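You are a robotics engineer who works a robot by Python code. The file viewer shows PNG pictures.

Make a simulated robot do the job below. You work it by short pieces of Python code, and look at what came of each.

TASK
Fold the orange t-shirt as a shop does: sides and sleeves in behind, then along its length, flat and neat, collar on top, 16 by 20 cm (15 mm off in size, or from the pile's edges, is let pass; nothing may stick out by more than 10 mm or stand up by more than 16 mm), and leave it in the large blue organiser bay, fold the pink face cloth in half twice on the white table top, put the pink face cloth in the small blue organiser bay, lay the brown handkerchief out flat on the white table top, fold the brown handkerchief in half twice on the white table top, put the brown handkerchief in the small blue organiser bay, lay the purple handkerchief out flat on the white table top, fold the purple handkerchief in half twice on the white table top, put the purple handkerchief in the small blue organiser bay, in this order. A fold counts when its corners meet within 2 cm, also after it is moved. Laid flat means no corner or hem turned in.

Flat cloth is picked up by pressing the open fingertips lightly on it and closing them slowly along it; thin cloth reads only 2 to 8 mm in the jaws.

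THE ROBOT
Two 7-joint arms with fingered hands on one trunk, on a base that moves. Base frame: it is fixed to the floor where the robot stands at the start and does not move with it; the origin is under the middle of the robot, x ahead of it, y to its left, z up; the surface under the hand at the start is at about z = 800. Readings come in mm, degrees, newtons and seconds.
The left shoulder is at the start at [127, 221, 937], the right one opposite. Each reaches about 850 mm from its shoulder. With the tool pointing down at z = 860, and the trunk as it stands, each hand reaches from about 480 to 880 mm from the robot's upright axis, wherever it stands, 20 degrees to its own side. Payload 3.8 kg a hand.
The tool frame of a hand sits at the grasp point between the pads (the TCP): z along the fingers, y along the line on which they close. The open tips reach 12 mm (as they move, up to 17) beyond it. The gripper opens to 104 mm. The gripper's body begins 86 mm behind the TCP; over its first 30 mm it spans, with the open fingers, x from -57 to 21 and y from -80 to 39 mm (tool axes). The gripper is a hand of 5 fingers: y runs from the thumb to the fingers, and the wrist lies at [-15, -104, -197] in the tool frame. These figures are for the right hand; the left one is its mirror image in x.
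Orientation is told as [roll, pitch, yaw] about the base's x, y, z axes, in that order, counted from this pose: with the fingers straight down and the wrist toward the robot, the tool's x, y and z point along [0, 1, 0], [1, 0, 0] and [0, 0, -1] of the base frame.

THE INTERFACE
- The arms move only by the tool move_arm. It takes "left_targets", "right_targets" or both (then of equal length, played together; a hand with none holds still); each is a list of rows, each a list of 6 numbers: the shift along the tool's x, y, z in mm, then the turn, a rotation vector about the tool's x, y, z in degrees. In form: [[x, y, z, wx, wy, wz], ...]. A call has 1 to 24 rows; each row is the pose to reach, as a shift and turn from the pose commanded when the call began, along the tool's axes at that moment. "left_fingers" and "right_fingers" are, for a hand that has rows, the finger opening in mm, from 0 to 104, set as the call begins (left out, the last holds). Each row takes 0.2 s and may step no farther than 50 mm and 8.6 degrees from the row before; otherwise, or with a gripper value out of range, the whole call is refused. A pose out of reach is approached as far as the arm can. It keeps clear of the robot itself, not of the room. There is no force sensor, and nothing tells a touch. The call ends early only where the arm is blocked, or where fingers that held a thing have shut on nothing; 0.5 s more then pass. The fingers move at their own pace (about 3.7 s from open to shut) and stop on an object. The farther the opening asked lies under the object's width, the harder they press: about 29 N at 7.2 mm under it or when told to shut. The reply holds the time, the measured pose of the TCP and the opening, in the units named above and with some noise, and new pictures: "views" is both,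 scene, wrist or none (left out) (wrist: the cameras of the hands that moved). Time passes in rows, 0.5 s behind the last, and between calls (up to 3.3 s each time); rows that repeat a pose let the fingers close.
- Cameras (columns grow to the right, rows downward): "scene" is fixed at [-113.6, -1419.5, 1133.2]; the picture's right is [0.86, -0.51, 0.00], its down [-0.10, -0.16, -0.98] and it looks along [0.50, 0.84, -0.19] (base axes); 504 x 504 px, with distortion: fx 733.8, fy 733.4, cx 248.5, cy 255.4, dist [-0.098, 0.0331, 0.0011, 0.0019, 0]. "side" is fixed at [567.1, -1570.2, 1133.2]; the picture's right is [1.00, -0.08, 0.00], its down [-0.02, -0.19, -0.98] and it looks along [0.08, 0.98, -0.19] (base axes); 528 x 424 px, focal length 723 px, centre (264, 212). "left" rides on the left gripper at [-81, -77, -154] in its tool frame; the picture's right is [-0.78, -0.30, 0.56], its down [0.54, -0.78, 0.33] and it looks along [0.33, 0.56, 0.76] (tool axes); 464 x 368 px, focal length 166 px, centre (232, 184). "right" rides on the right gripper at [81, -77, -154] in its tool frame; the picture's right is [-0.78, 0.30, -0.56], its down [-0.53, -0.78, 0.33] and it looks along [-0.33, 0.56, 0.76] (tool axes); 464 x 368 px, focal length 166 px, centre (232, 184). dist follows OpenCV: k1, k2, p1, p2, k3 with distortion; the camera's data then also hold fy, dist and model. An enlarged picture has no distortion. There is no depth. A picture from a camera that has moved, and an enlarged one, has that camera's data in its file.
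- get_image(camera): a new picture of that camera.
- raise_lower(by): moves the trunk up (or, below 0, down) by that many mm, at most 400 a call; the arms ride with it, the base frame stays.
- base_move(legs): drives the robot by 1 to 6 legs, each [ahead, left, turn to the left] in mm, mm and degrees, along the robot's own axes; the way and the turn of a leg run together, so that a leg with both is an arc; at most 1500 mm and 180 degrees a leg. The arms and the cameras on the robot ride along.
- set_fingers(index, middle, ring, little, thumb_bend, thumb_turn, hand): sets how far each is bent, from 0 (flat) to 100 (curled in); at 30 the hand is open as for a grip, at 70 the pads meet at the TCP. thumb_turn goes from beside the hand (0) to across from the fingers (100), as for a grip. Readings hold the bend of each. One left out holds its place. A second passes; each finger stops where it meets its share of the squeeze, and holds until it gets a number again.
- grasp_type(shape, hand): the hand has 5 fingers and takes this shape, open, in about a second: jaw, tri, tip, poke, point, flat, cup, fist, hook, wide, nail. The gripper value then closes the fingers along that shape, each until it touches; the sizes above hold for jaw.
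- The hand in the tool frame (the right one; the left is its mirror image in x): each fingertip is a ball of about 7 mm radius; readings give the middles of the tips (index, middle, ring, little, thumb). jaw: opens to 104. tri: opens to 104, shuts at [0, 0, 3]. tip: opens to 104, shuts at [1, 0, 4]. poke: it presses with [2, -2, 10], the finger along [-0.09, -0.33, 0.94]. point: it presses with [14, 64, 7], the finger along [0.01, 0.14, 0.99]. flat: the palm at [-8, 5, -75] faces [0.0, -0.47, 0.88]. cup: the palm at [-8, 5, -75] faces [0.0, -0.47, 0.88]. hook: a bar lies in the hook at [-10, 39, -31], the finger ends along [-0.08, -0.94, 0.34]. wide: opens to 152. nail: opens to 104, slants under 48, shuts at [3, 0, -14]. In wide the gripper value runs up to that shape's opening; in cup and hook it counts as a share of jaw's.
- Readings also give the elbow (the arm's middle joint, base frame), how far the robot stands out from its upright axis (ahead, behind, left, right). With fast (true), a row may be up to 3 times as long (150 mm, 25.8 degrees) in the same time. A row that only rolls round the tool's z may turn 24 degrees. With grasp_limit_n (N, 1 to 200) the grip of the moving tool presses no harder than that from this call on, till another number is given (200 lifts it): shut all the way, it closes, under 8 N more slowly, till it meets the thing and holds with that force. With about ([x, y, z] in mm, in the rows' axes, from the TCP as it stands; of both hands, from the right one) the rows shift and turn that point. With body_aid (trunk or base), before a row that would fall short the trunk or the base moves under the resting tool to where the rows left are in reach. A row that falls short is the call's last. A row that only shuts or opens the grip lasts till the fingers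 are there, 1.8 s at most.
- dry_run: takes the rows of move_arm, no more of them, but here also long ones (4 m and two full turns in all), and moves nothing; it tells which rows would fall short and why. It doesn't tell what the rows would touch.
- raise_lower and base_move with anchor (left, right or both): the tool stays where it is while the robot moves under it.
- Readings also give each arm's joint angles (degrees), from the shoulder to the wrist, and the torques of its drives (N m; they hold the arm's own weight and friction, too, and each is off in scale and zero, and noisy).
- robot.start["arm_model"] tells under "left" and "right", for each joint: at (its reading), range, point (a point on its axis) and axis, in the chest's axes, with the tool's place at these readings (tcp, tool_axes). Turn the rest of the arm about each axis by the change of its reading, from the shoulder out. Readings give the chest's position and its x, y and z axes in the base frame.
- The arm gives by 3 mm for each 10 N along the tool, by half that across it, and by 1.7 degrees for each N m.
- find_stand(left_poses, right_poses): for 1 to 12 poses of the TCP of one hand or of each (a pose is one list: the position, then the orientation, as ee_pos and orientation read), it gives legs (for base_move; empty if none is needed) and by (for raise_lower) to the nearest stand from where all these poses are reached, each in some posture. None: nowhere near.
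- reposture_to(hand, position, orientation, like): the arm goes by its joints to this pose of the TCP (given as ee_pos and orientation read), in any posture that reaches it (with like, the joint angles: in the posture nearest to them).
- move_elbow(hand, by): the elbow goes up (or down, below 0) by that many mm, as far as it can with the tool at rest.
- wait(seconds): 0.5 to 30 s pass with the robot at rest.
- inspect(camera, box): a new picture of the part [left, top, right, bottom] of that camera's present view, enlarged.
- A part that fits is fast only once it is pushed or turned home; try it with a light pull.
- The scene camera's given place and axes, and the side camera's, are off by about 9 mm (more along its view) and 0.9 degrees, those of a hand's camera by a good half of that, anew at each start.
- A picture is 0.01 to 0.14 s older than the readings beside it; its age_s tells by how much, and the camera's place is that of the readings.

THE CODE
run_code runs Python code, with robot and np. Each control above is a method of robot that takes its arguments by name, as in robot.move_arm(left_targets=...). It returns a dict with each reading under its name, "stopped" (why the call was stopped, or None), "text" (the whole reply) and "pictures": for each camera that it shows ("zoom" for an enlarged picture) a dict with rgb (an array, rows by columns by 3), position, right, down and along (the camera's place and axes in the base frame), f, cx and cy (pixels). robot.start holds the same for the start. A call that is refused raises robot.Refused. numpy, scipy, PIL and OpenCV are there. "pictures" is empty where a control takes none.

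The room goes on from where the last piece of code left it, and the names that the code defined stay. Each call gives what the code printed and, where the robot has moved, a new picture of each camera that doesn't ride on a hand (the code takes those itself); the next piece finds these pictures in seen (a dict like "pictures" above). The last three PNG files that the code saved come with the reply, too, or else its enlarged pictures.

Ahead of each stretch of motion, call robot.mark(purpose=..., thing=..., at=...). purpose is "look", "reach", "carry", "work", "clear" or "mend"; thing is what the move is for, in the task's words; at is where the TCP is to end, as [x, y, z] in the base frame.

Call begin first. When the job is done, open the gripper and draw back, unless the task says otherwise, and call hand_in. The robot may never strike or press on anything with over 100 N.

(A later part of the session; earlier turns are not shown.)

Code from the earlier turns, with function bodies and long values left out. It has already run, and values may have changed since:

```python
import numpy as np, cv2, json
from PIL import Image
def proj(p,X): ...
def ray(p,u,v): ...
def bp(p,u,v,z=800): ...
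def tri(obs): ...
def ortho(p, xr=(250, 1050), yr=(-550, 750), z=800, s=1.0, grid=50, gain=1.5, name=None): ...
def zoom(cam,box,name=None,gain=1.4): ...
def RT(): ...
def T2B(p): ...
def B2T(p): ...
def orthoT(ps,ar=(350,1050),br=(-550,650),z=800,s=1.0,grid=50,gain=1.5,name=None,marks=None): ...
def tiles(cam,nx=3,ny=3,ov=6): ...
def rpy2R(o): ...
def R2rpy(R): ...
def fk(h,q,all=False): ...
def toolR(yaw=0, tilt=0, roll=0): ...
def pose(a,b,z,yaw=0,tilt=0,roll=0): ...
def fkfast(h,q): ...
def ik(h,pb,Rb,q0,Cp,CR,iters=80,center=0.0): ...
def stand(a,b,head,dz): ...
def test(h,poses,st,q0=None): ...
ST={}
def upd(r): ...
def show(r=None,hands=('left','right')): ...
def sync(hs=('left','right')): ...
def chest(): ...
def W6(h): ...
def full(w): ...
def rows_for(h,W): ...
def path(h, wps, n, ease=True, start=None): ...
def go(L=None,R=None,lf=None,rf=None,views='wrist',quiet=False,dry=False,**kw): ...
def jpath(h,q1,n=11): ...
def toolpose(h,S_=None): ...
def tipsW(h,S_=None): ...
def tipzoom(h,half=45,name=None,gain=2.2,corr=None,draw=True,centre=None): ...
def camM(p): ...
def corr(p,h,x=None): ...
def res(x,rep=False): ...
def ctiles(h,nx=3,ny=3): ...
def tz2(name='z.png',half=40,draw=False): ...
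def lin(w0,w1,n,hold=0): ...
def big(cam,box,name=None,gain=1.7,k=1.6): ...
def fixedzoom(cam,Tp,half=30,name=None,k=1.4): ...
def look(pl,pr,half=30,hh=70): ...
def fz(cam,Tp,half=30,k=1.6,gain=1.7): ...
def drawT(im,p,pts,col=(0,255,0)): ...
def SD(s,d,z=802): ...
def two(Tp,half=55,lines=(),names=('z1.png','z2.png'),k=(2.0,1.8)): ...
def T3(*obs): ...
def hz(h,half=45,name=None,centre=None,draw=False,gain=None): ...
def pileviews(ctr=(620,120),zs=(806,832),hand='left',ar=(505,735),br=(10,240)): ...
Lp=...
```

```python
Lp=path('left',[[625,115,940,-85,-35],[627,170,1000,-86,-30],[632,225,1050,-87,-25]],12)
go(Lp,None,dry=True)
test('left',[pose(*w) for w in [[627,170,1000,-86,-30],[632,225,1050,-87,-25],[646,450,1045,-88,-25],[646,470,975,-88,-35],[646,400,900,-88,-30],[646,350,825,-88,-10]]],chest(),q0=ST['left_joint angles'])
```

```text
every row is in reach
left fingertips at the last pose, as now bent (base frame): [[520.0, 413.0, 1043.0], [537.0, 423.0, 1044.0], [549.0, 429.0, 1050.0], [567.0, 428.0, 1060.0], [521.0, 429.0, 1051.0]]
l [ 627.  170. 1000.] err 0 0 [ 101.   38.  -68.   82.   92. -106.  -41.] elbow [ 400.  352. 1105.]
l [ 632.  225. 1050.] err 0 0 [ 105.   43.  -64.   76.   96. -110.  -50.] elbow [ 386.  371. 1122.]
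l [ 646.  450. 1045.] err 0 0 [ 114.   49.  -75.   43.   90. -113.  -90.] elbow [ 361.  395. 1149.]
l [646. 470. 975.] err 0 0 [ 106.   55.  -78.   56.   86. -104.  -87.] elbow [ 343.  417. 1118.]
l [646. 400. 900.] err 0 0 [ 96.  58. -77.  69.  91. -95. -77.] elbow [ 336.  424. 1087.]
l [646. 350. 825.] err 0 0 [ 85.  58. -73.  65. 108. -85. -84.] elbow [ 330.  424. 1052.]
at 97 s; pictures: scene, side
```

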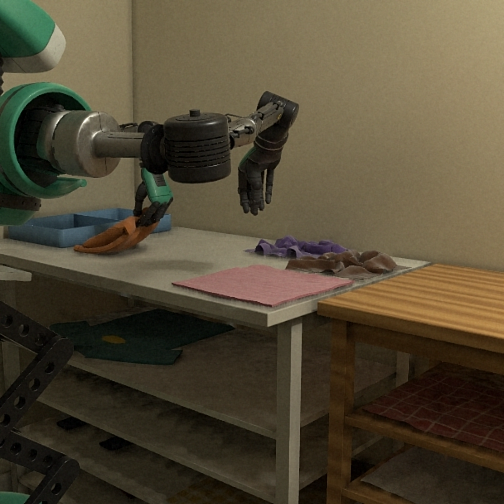

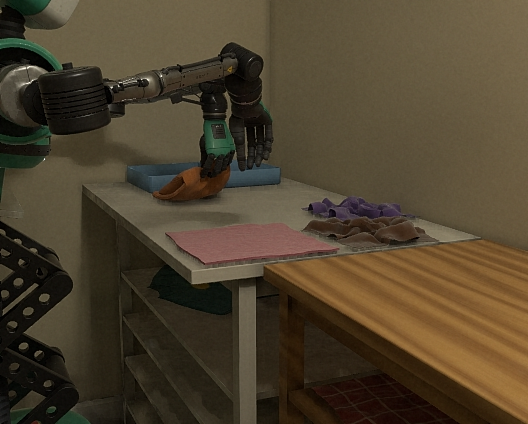

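```python
r=go(Lp,None)
hz('right',55,'z1.png',centre=[630,230,970])
two([630,240,950],62);
```

```text
t 102.8 base [88.2, 0.5, 18.4] chest [116.1, 11.8, 1103.3] 11.6
left T [ 632.2  225.6 1049.8] rpyT [  0.   25.1 -86.9] w 0.0 q [107, 44, -68, 76, 98, -109, -50] elb [ 383.  373. 1129.]
    left meas-cmd [ 0.2  0.6 -0.2] tips [[-5.6, 5.8, 5.1], [12.1, 3.2, 6.0], [27.2, 0.4, -0.1], [0.5, -10.8, 3.9]] tq [10.81, -0.78, 8.58, 0.14, 0.21, 0.06, 0.03]
at 104 s; pictures: scene, side, z1.png, z2.png
```

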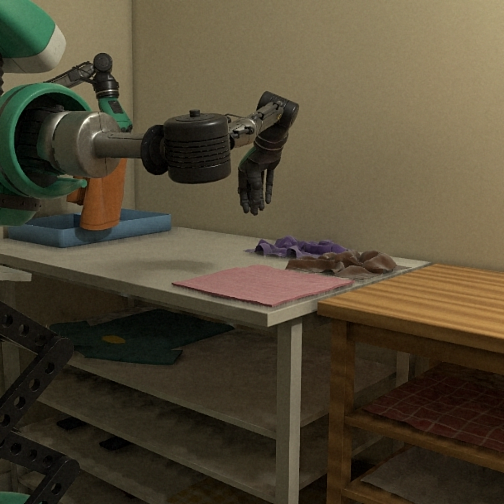

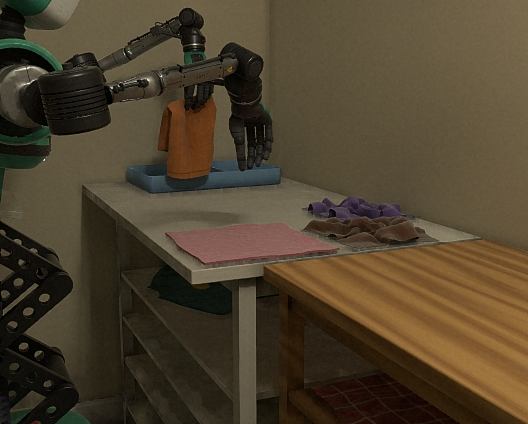

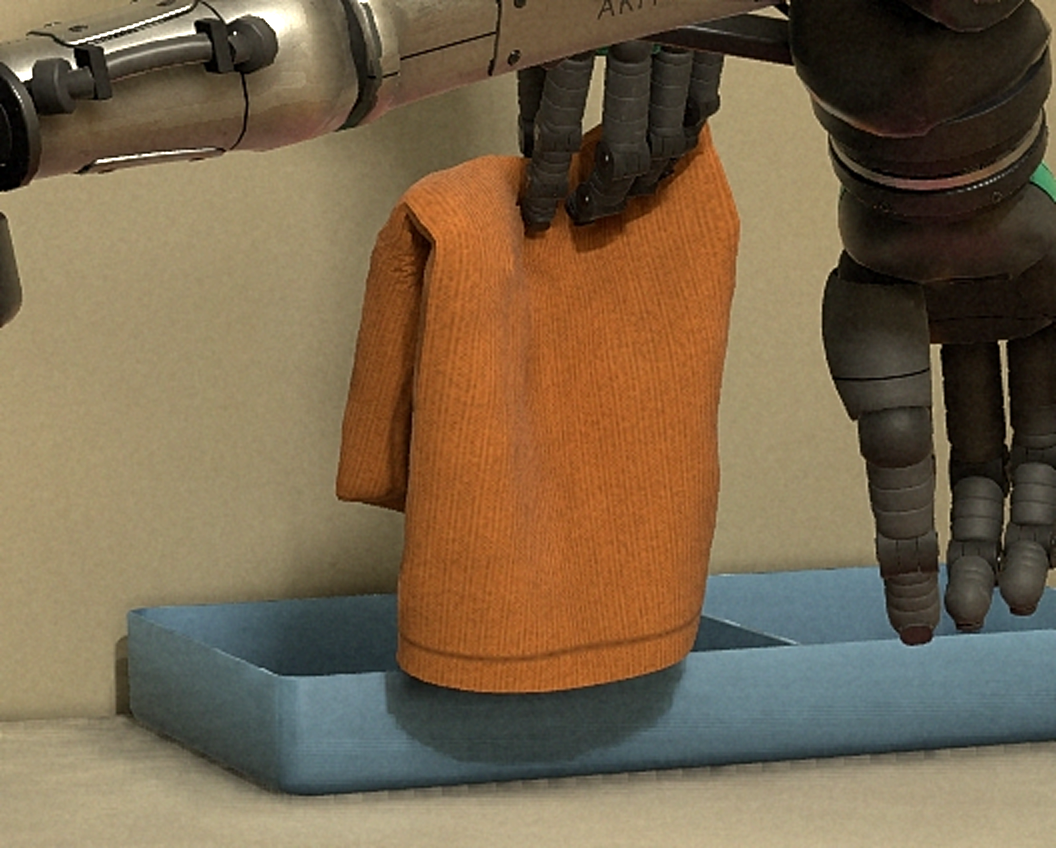

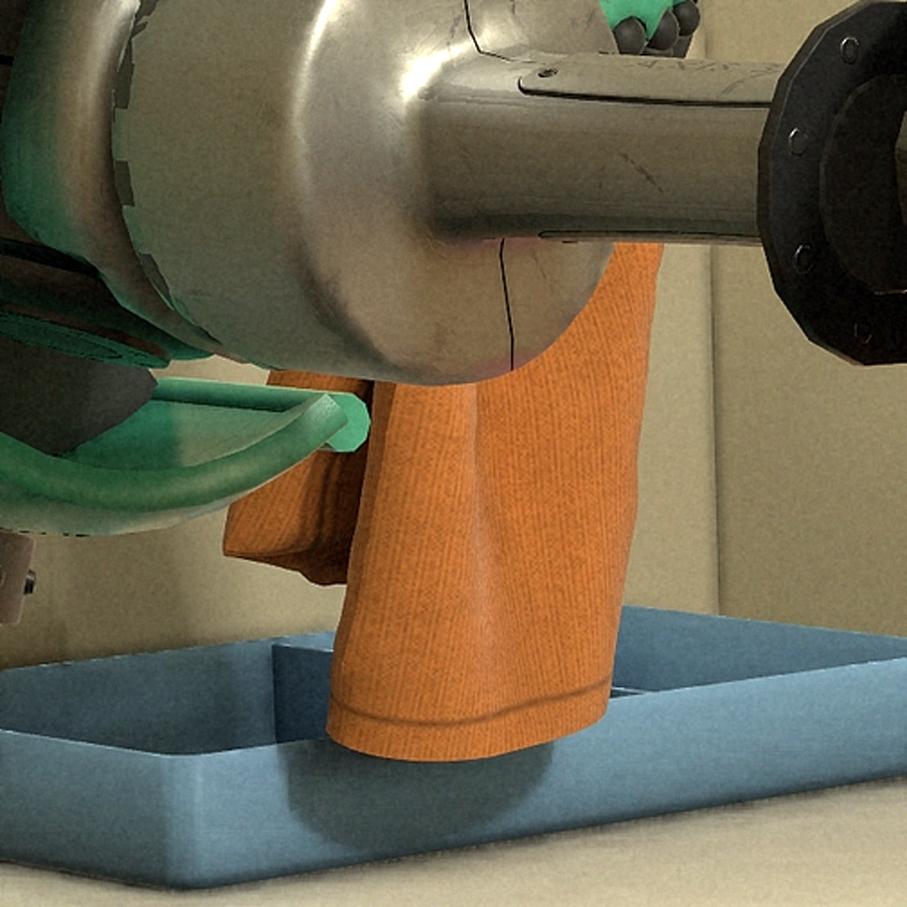

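```python
zr,_=hz('right',42,'z1.png',centre=[630,230,960]); zl,_=hz('left',85,'z2.png',centre=[630,250,960])
zs,im=fz('side',[630,240,950],62,k=2.0); zc,im=fz('scene',[630,240,950],62,k=1.8)
print('shoulder'); T3((zs,337,497),(zc,224,553))
for uv in [(520,693),(400,665),(697,640)]:
    d=ray(zs,*uv); o=B2T(zs['position']); dT=B2T(d); print([np.round(o+dT*(b-o[1])/dT[1]) for b in (220,250)])
```

```text
shoulder
[563.2 293.4 918.3] [array([-0.2,  1.3]), array([ 0.3, -1.6])]
[array([616., 220., 844.]), array([626., 250., 840.])]
[array([567., 220., 859.]), array([575., 250., 854.])]
[array([692., 220., 861.]), array([703., 250., 857.])]
at 105 s; pictures: z1.png, z2.png
```

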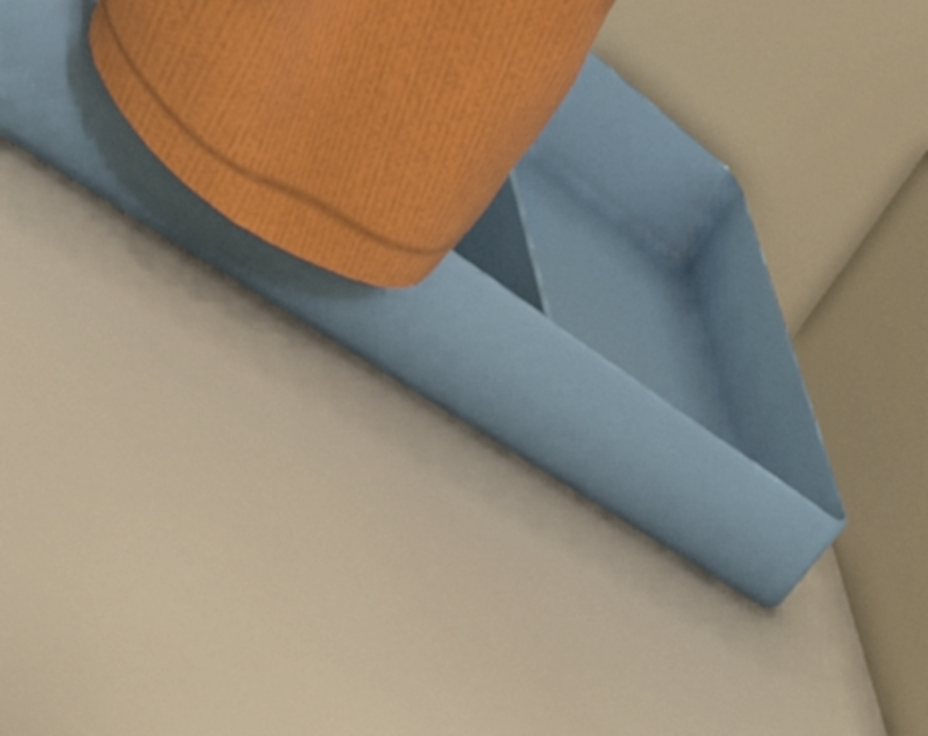

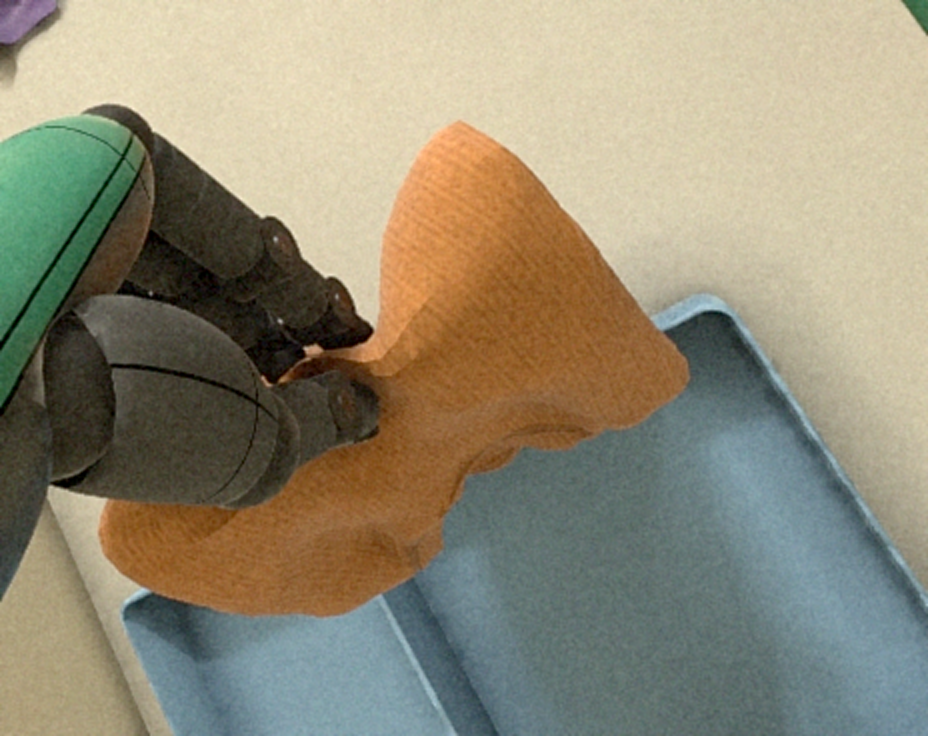

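```python
Lp=path('left',[[635,255,1078,-88,-19],[642,380,1080,-88,-17],[643,470,1060,-88,-20],[643,492,1020,-88,-25]],15)
go(Lp,None,dry=True)
```

```text
every row is in reach
left fingertips at the last pose, as now bent (base frame): [[443.0, 669.0, 1013.0], [460.0, 678.0, 1013.0], [473.0, 684.0, 1020.0], [490.0, 684.0, 1030.0], [445.0, 685.0, 1021.0]]
at 105 s; pictures: scene, side
```

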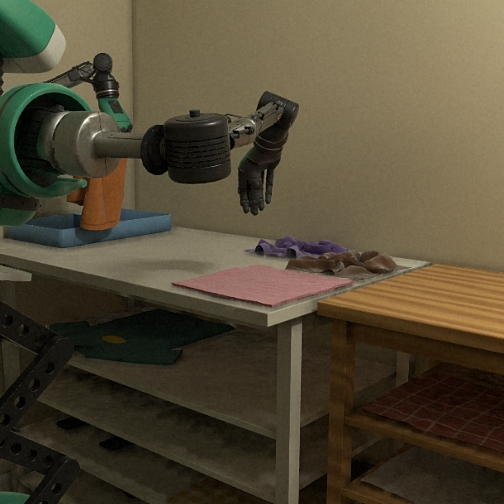

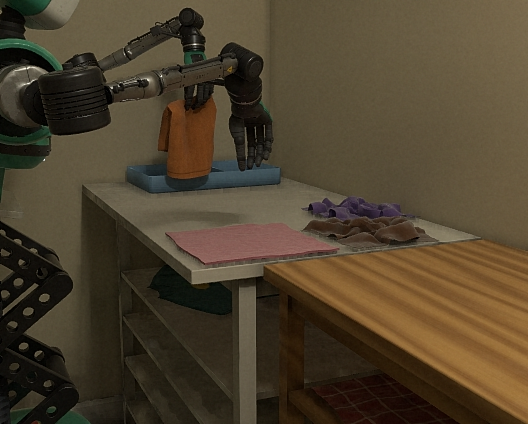

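```python
Lp=path('left',[[635,255,1078,-88,-19],[642,375,1080,-88,-17],[643,455,1060,-88,-23],[643,486,1020,-88,-30]],15)
r=go(Lp,None)
hz('left',95,'z3.png',centre=[640,490,930])
two([640,480,930],55);
```

```text
t 108.1 base [88.2, 0.5, 18.4] chest [115.6, 11.6, 1104.6] 11.5
left T [ 642.5  486.3 1019. ] rpyT [  0.   30.  -88.3] w 0.0 q [112, 52, -78, 44, 87, -110, -94] elb [ 353.  404. 1141.]
    left meas-cmd [-0.5  0.3 -1. ] tips [[-5.8, 7.2, 5.1], [12.1, 3.2, 6.0], [27.2, 0.4, -0.1], [1.8, -9.3, 3.4]] tq [10.19, -1.33, 6.45, 0.49, 0.29, -0.04, 0.02]
at 108 s; pictures: scene, side, z3.png, z1.png, z2.png
```

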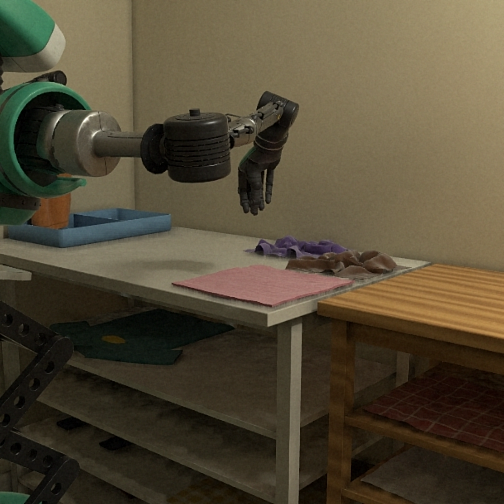

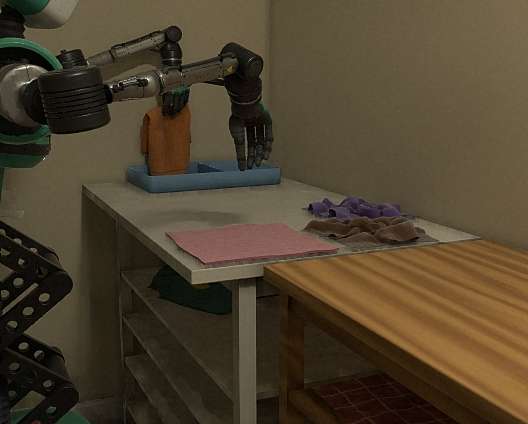

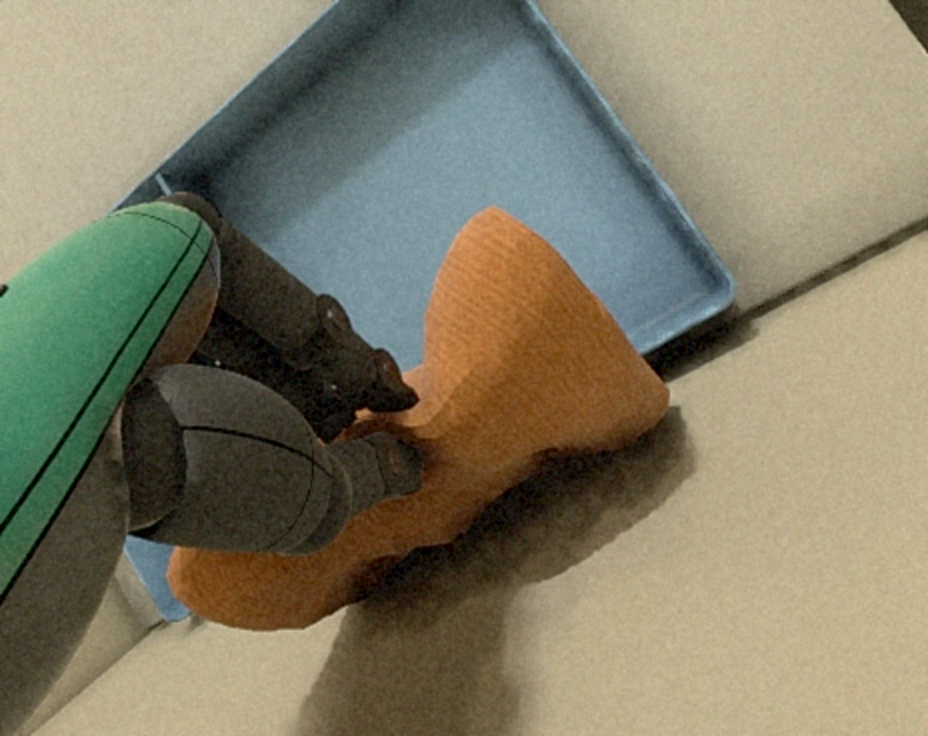

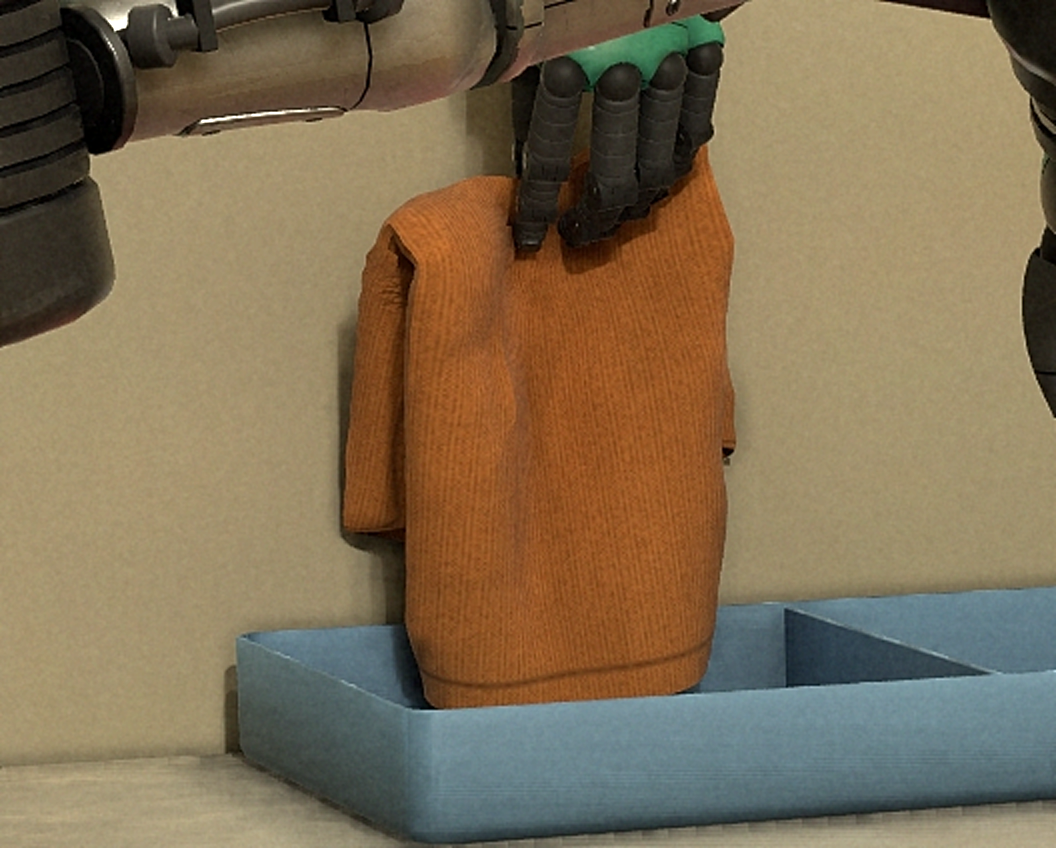

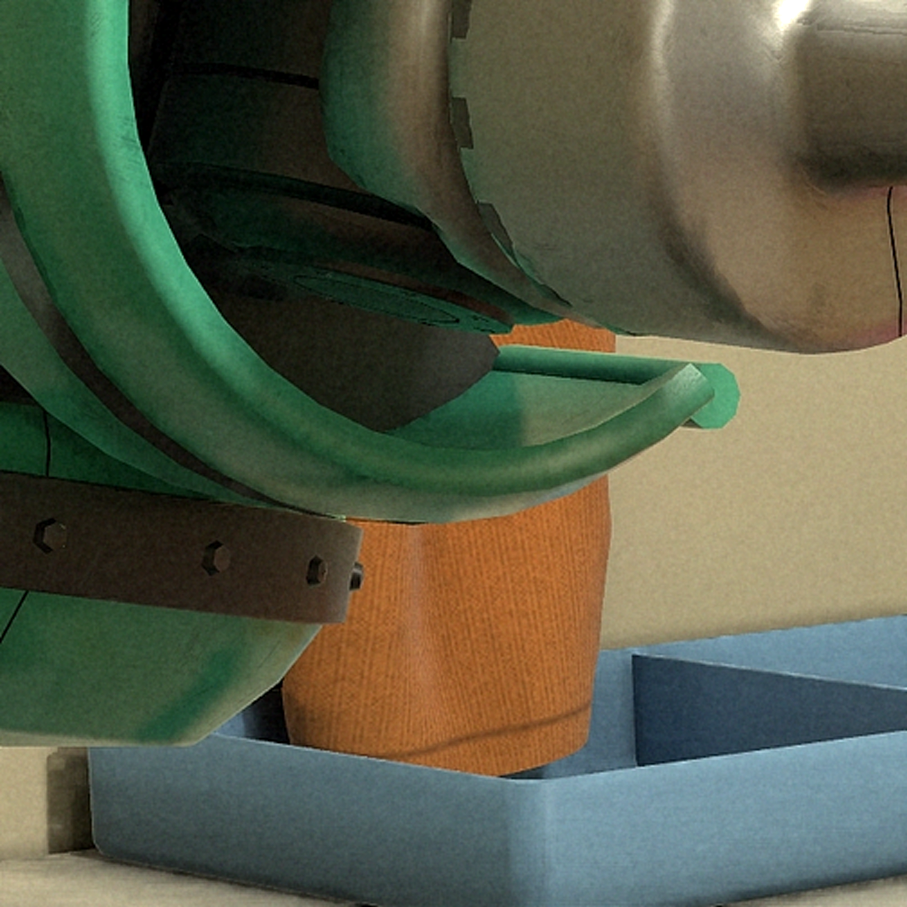

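```python
Lp=path('left',[[643,470,1006,-88,-31],[643,440,990,-88,-32],[643,400,960,-88,-32],[643,368,918,-88,-28]],10)
r=go(Lp,None)
hz('left',100,'z3.png',centre=[640,440,870])
two([640,420,880],45);
```

```text
t 110.7 base [88.2, 0.5, 18.4] chest [116.2, 11.6, 1103.6] 11.6
left T [643.5 368.  917.6] rpyT [ -0.2  28.  -88.1] w 0.0 q [100, 57, -79, 72, 95, -96, -72] elb [ 337.  423. 1095.]
    left meas-cmd [ 0.5 -0.  -0.4] tips [[-5.8, 7.2, 5.1], [12.1, 3.2, 6.0], [27.2, 0.4, -0.1], [1.8, -9.3, 3.4]] tq [9.62, 0.77, 9.05, 0.34, 0.31, 0.08, 0.01]
at 111 s; pictures: scene, side, z3.png, z1.png, z2.png
```

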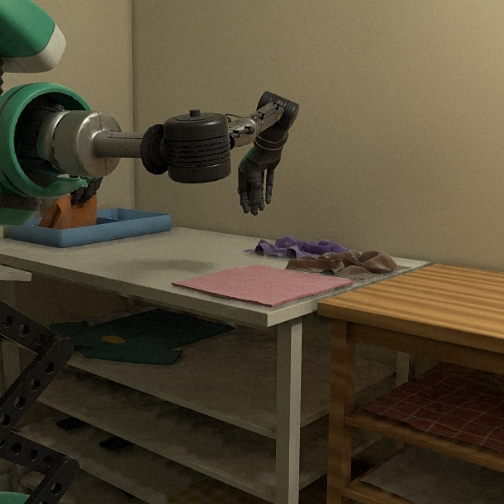

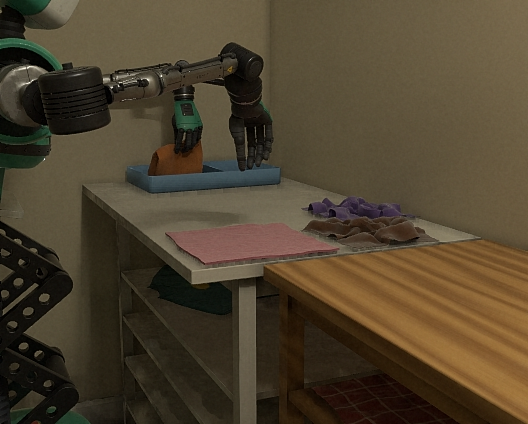

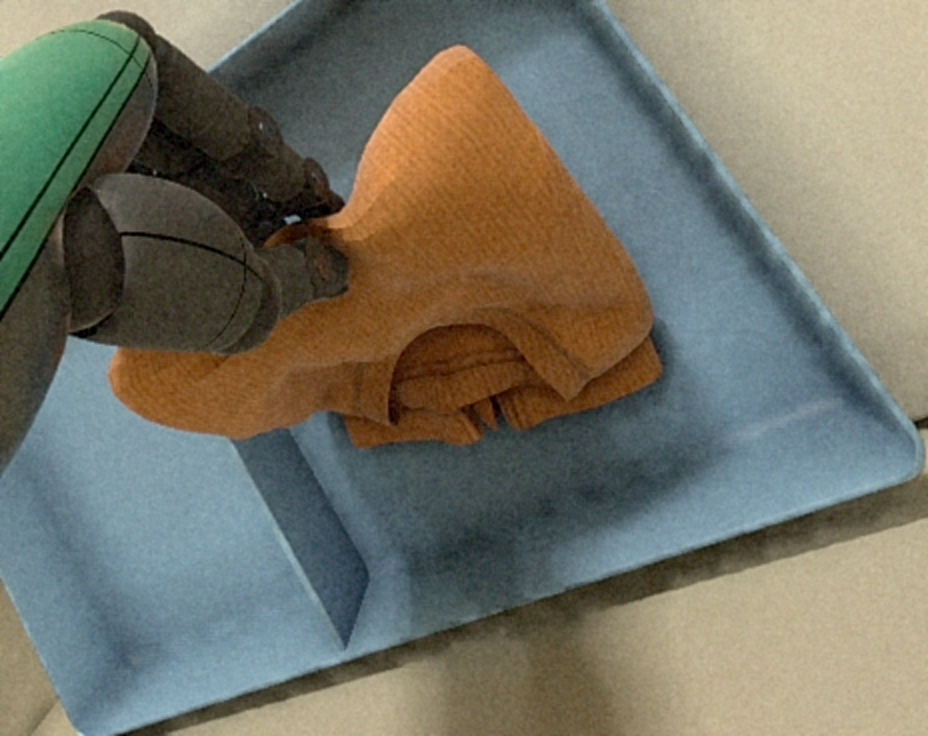

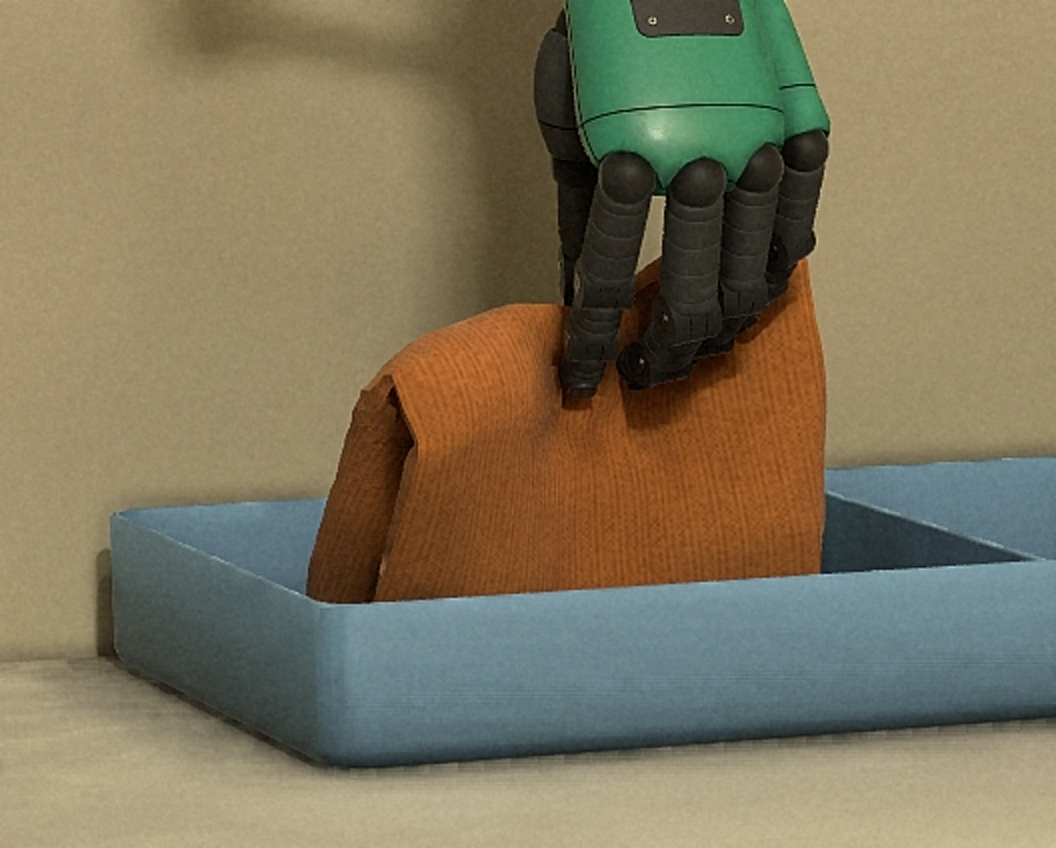

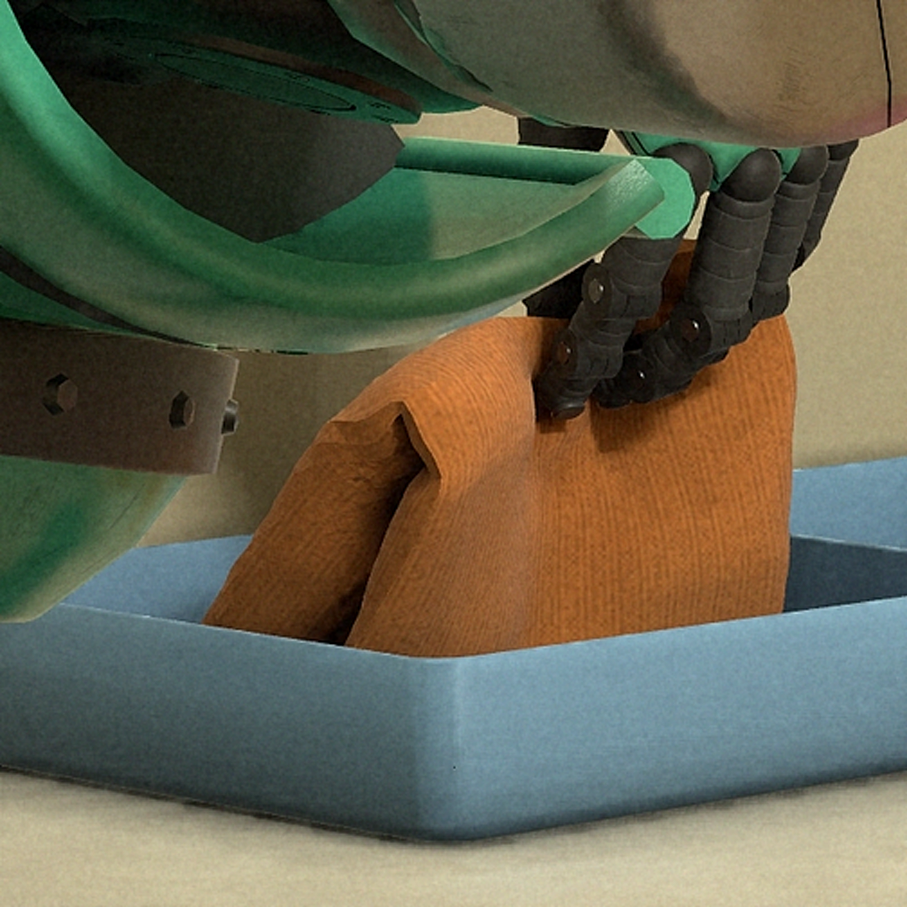

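```python
CL=ctiles('left')
Image.fromarray(np.hstack([orthoT(CL,ar=(500,800),br=(270,570),s=2.4,z=z,grid=20,gain=2.2) for z in (810,856)])).save('z1.png'); print(B2T(CL[0]['position']))
```

```text
[ 563.63886377  358.56599685 1089.23676176]
at 111 s; pictures: z1.png
```

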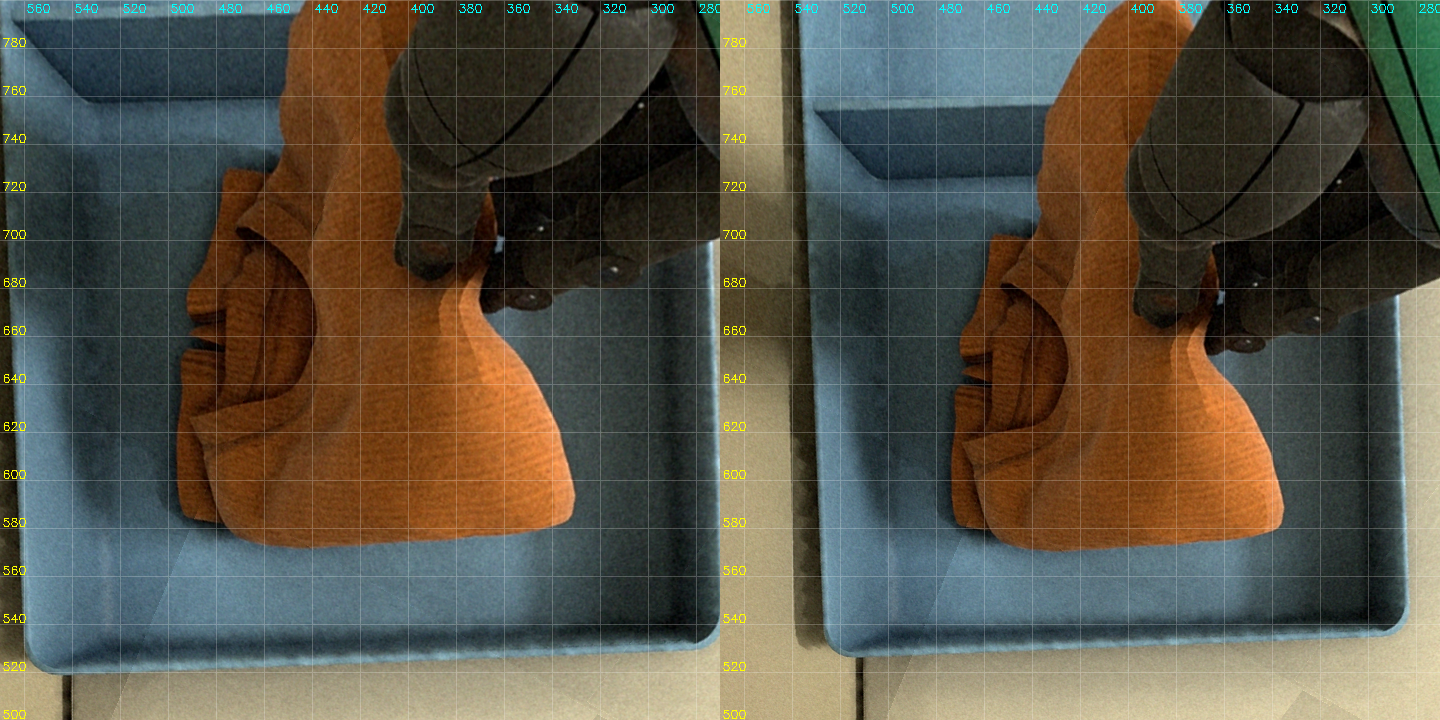

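```python
Lp=path('left',[[643,354,880,-88,-25],[642,349,848,-87,-19],[642,348,826,-87,-13]],9)
r=go(Lp,None)
CL=ctiles('left')
Image.fromarray(np.hstack([orthoT(CL,ar=(500,800),br=(270,570),s=2.4,z=z,grid=20,gain=2.2) for z in (812,835)])).save('z1.png'); print(B2T(CL[0]['position']))
hz('left',110,'z3.png',centre=[640,400,830]);
```

```text
t 113.1 base [88.2, 0.5, 18.4] chest [115.2, 10.6, 1104.2] 11.5
left T [642.3 347.5 828.6] rpyT [  0.4  13.  -86.9] w 0.0 q [88, 59, -78, 69, 107, -82, -80] elb [ 324.  430. 1061.]
    left meas-cmd [ 0.3 -0.5  2.6] tips [[-5.8, 7.2, 5.1], [12.1, 3.2, 6.0], [27.2, 0.4, -0.1], [1.8, -9.3, 3.4]] tq [7.61, 1.56, 6.63, 0.03, 0.34, -0.04, 0.02]
[558.88731472 381.32918976 994.82735252]
at 115 s; pictures: scene, side, z1.png, z3.png
```

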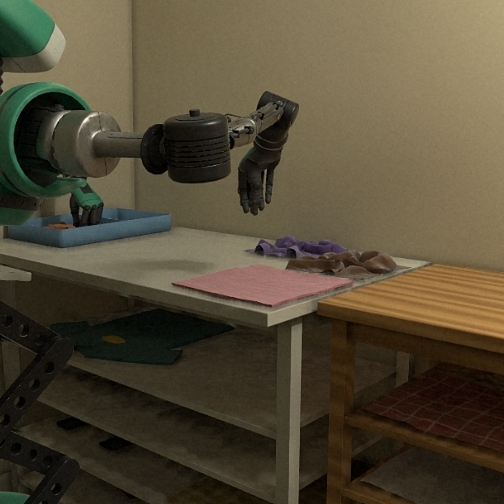

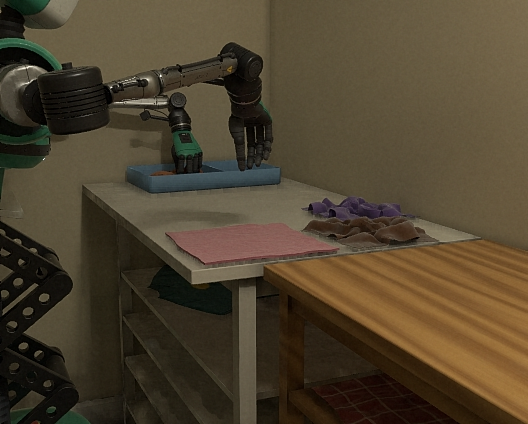

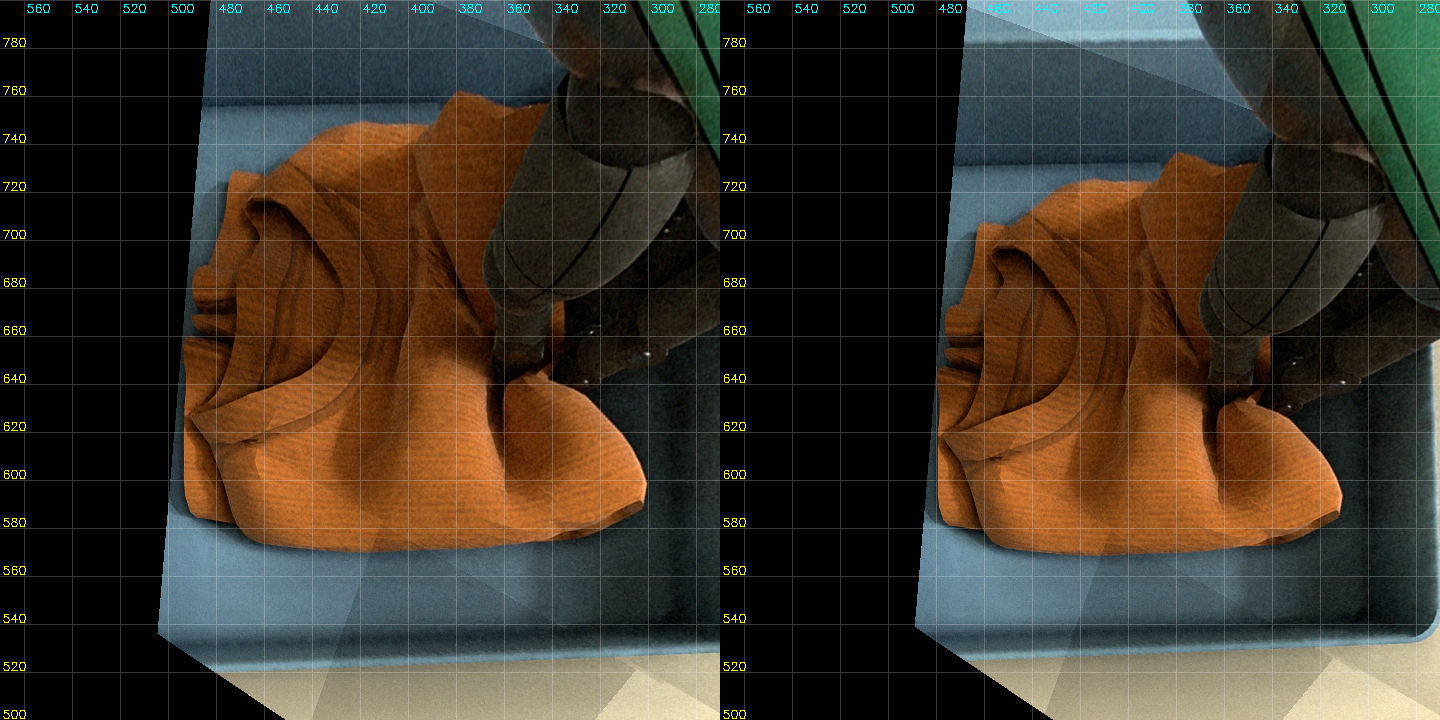

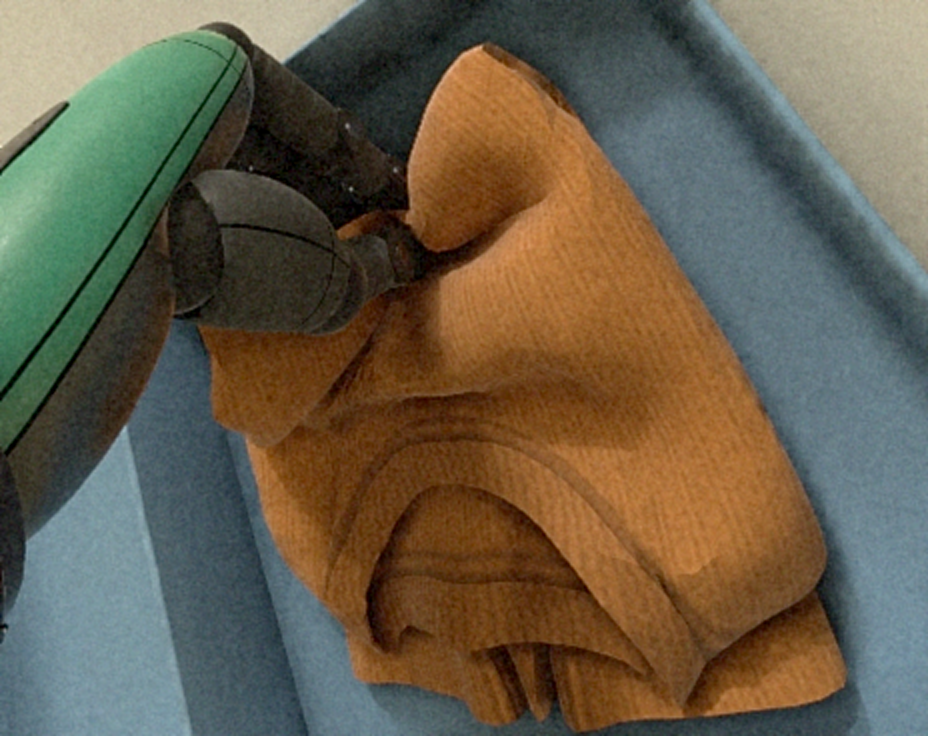

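```python
robot.mark(purpose='clear',thing='orange t-shirt',at=list(T2B([625,385,960])))
Lp=[[642,345,831,-87,-10],[642,342,836,-87,-6],[642,341,843,-87,-3],[642,340,853,-87,0],[642,340,868,-87,0]]+list(path('left',[[636,355,920,-87,0],[625,385,965,-87,0]],6,start=[642,340,868,-87,0]))
r=go(Lp,None,lf=20)
def bayviews(zs=(812,835)):
    C_=ctiles('left')
    Image.fromarray(np.hstack([orthoT(C_,ar=(500,800),br=(270,570),s=2.4,z=z,grid=20,gain=2.2) for z in zs])).save('z1.png'); print(B2T(C_[0]['position']))
    return C_
CL=bayviews()
hz('left',70,'z2.png',centre=[650,400,830]); hz('right',28,'z3.png',centre=[650,400,840]);
```

```text
t 117.3 base [88.2, 0.5, 18.4] chest [115.7, 11.6, 1103.9] 11.5
left T [625.3 384.6 965. ] rpyT [  0.1  -0.1 -87.1] w 19.5 q [97, 62, -70, 59, 118, -101, -83] elb [ 316.  438. 1095.]
    left meas-cmd [ 0.3 -0.4  0. ] tips [[-5.8, 17.1, 3.4], [10.9, 17.6, 4.1], [27.6, 17.5, -0.3], [0.2, -18.0, 3.5]] tq [9.29, 0.77, 8.03, 0.35, 0.99, 0.01, 0.01]
[ 540.86060811  455.53827381 1119.06305658]
at 117 s; pictures: scene, side, z1.png, z2.png, z3.png
```

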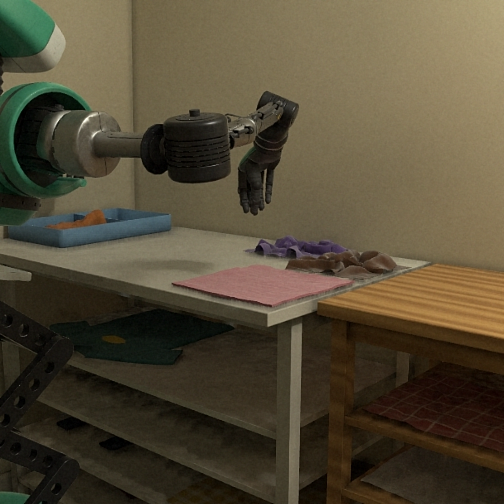

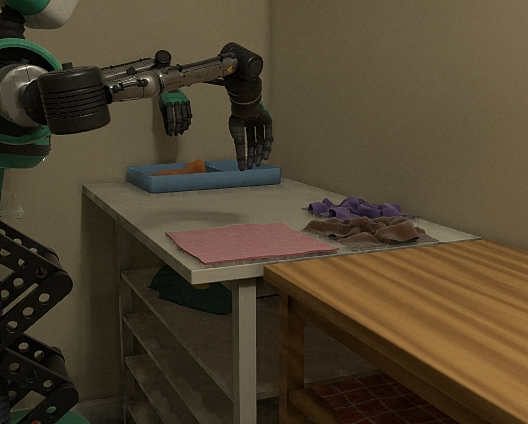

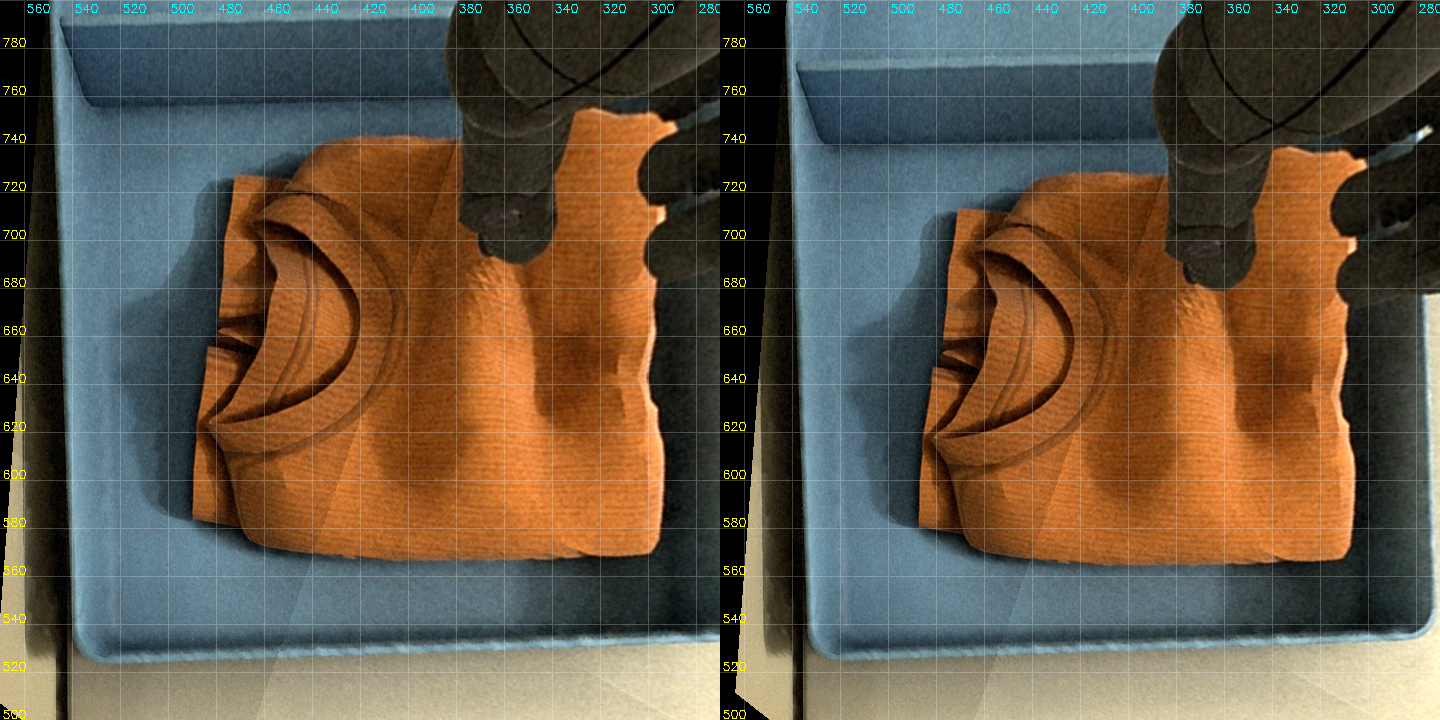

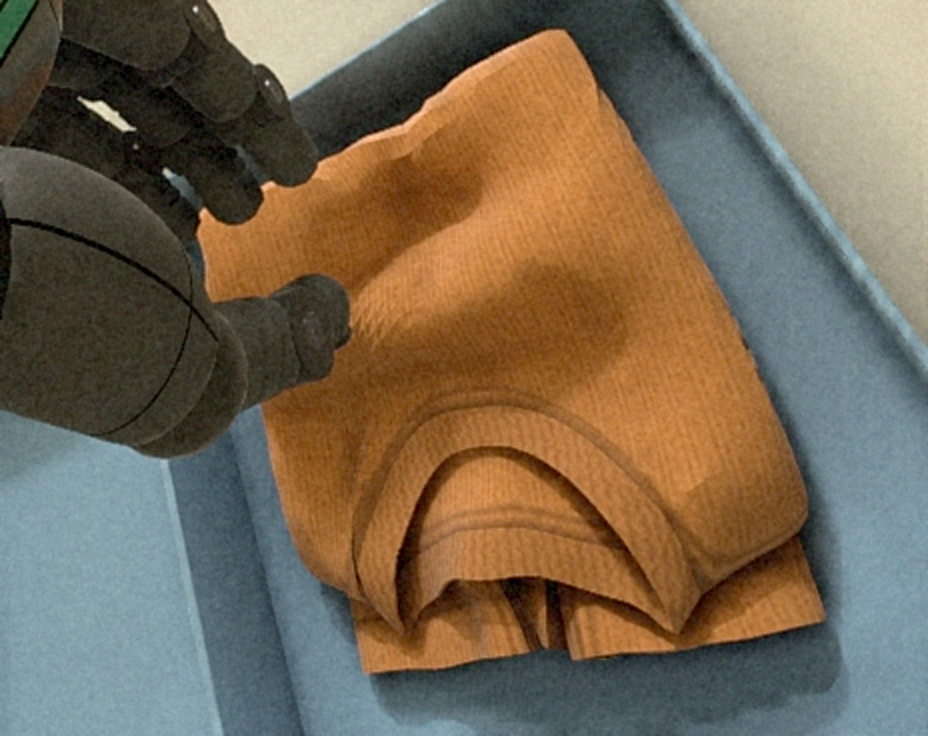

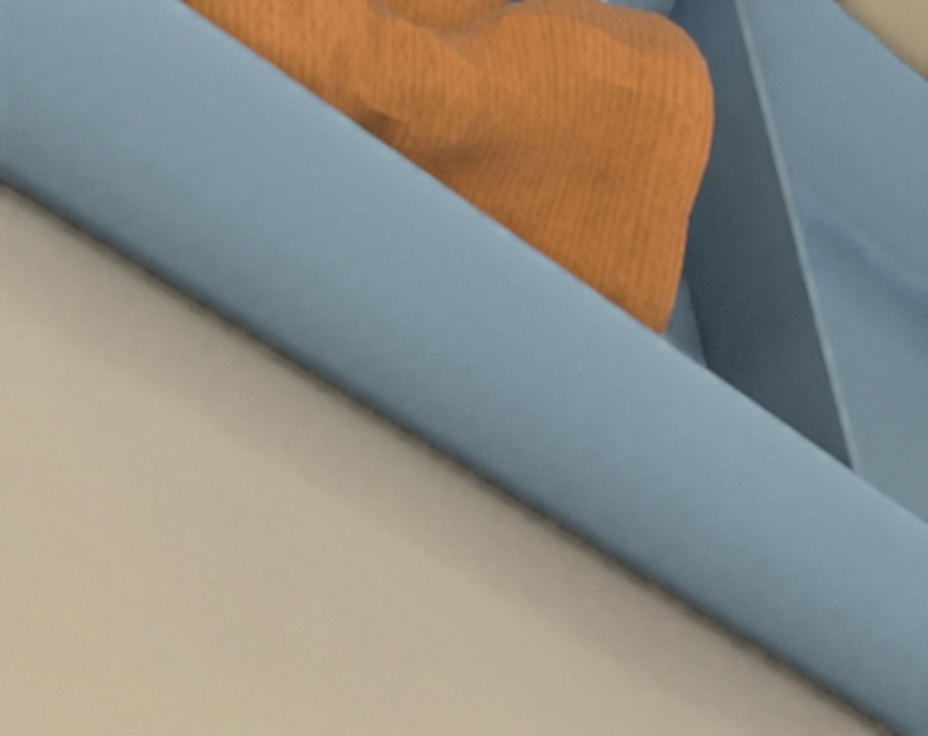

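```python
zs,im=fz('side',[660,350,850],24,k=1.9,gain=1.9); Image.fromarray(im).save('z1.png')
zc,im=fz('scene',[660,350,850],32,k=1.8,gain=1.9); Image.fromarray(im).save('z2.png')
zl,_=hz('left',32,'z3.png',centre=[680,330,840])
```

```text
at 117 s; pictures: z1.png, z2.png, z3.png
```

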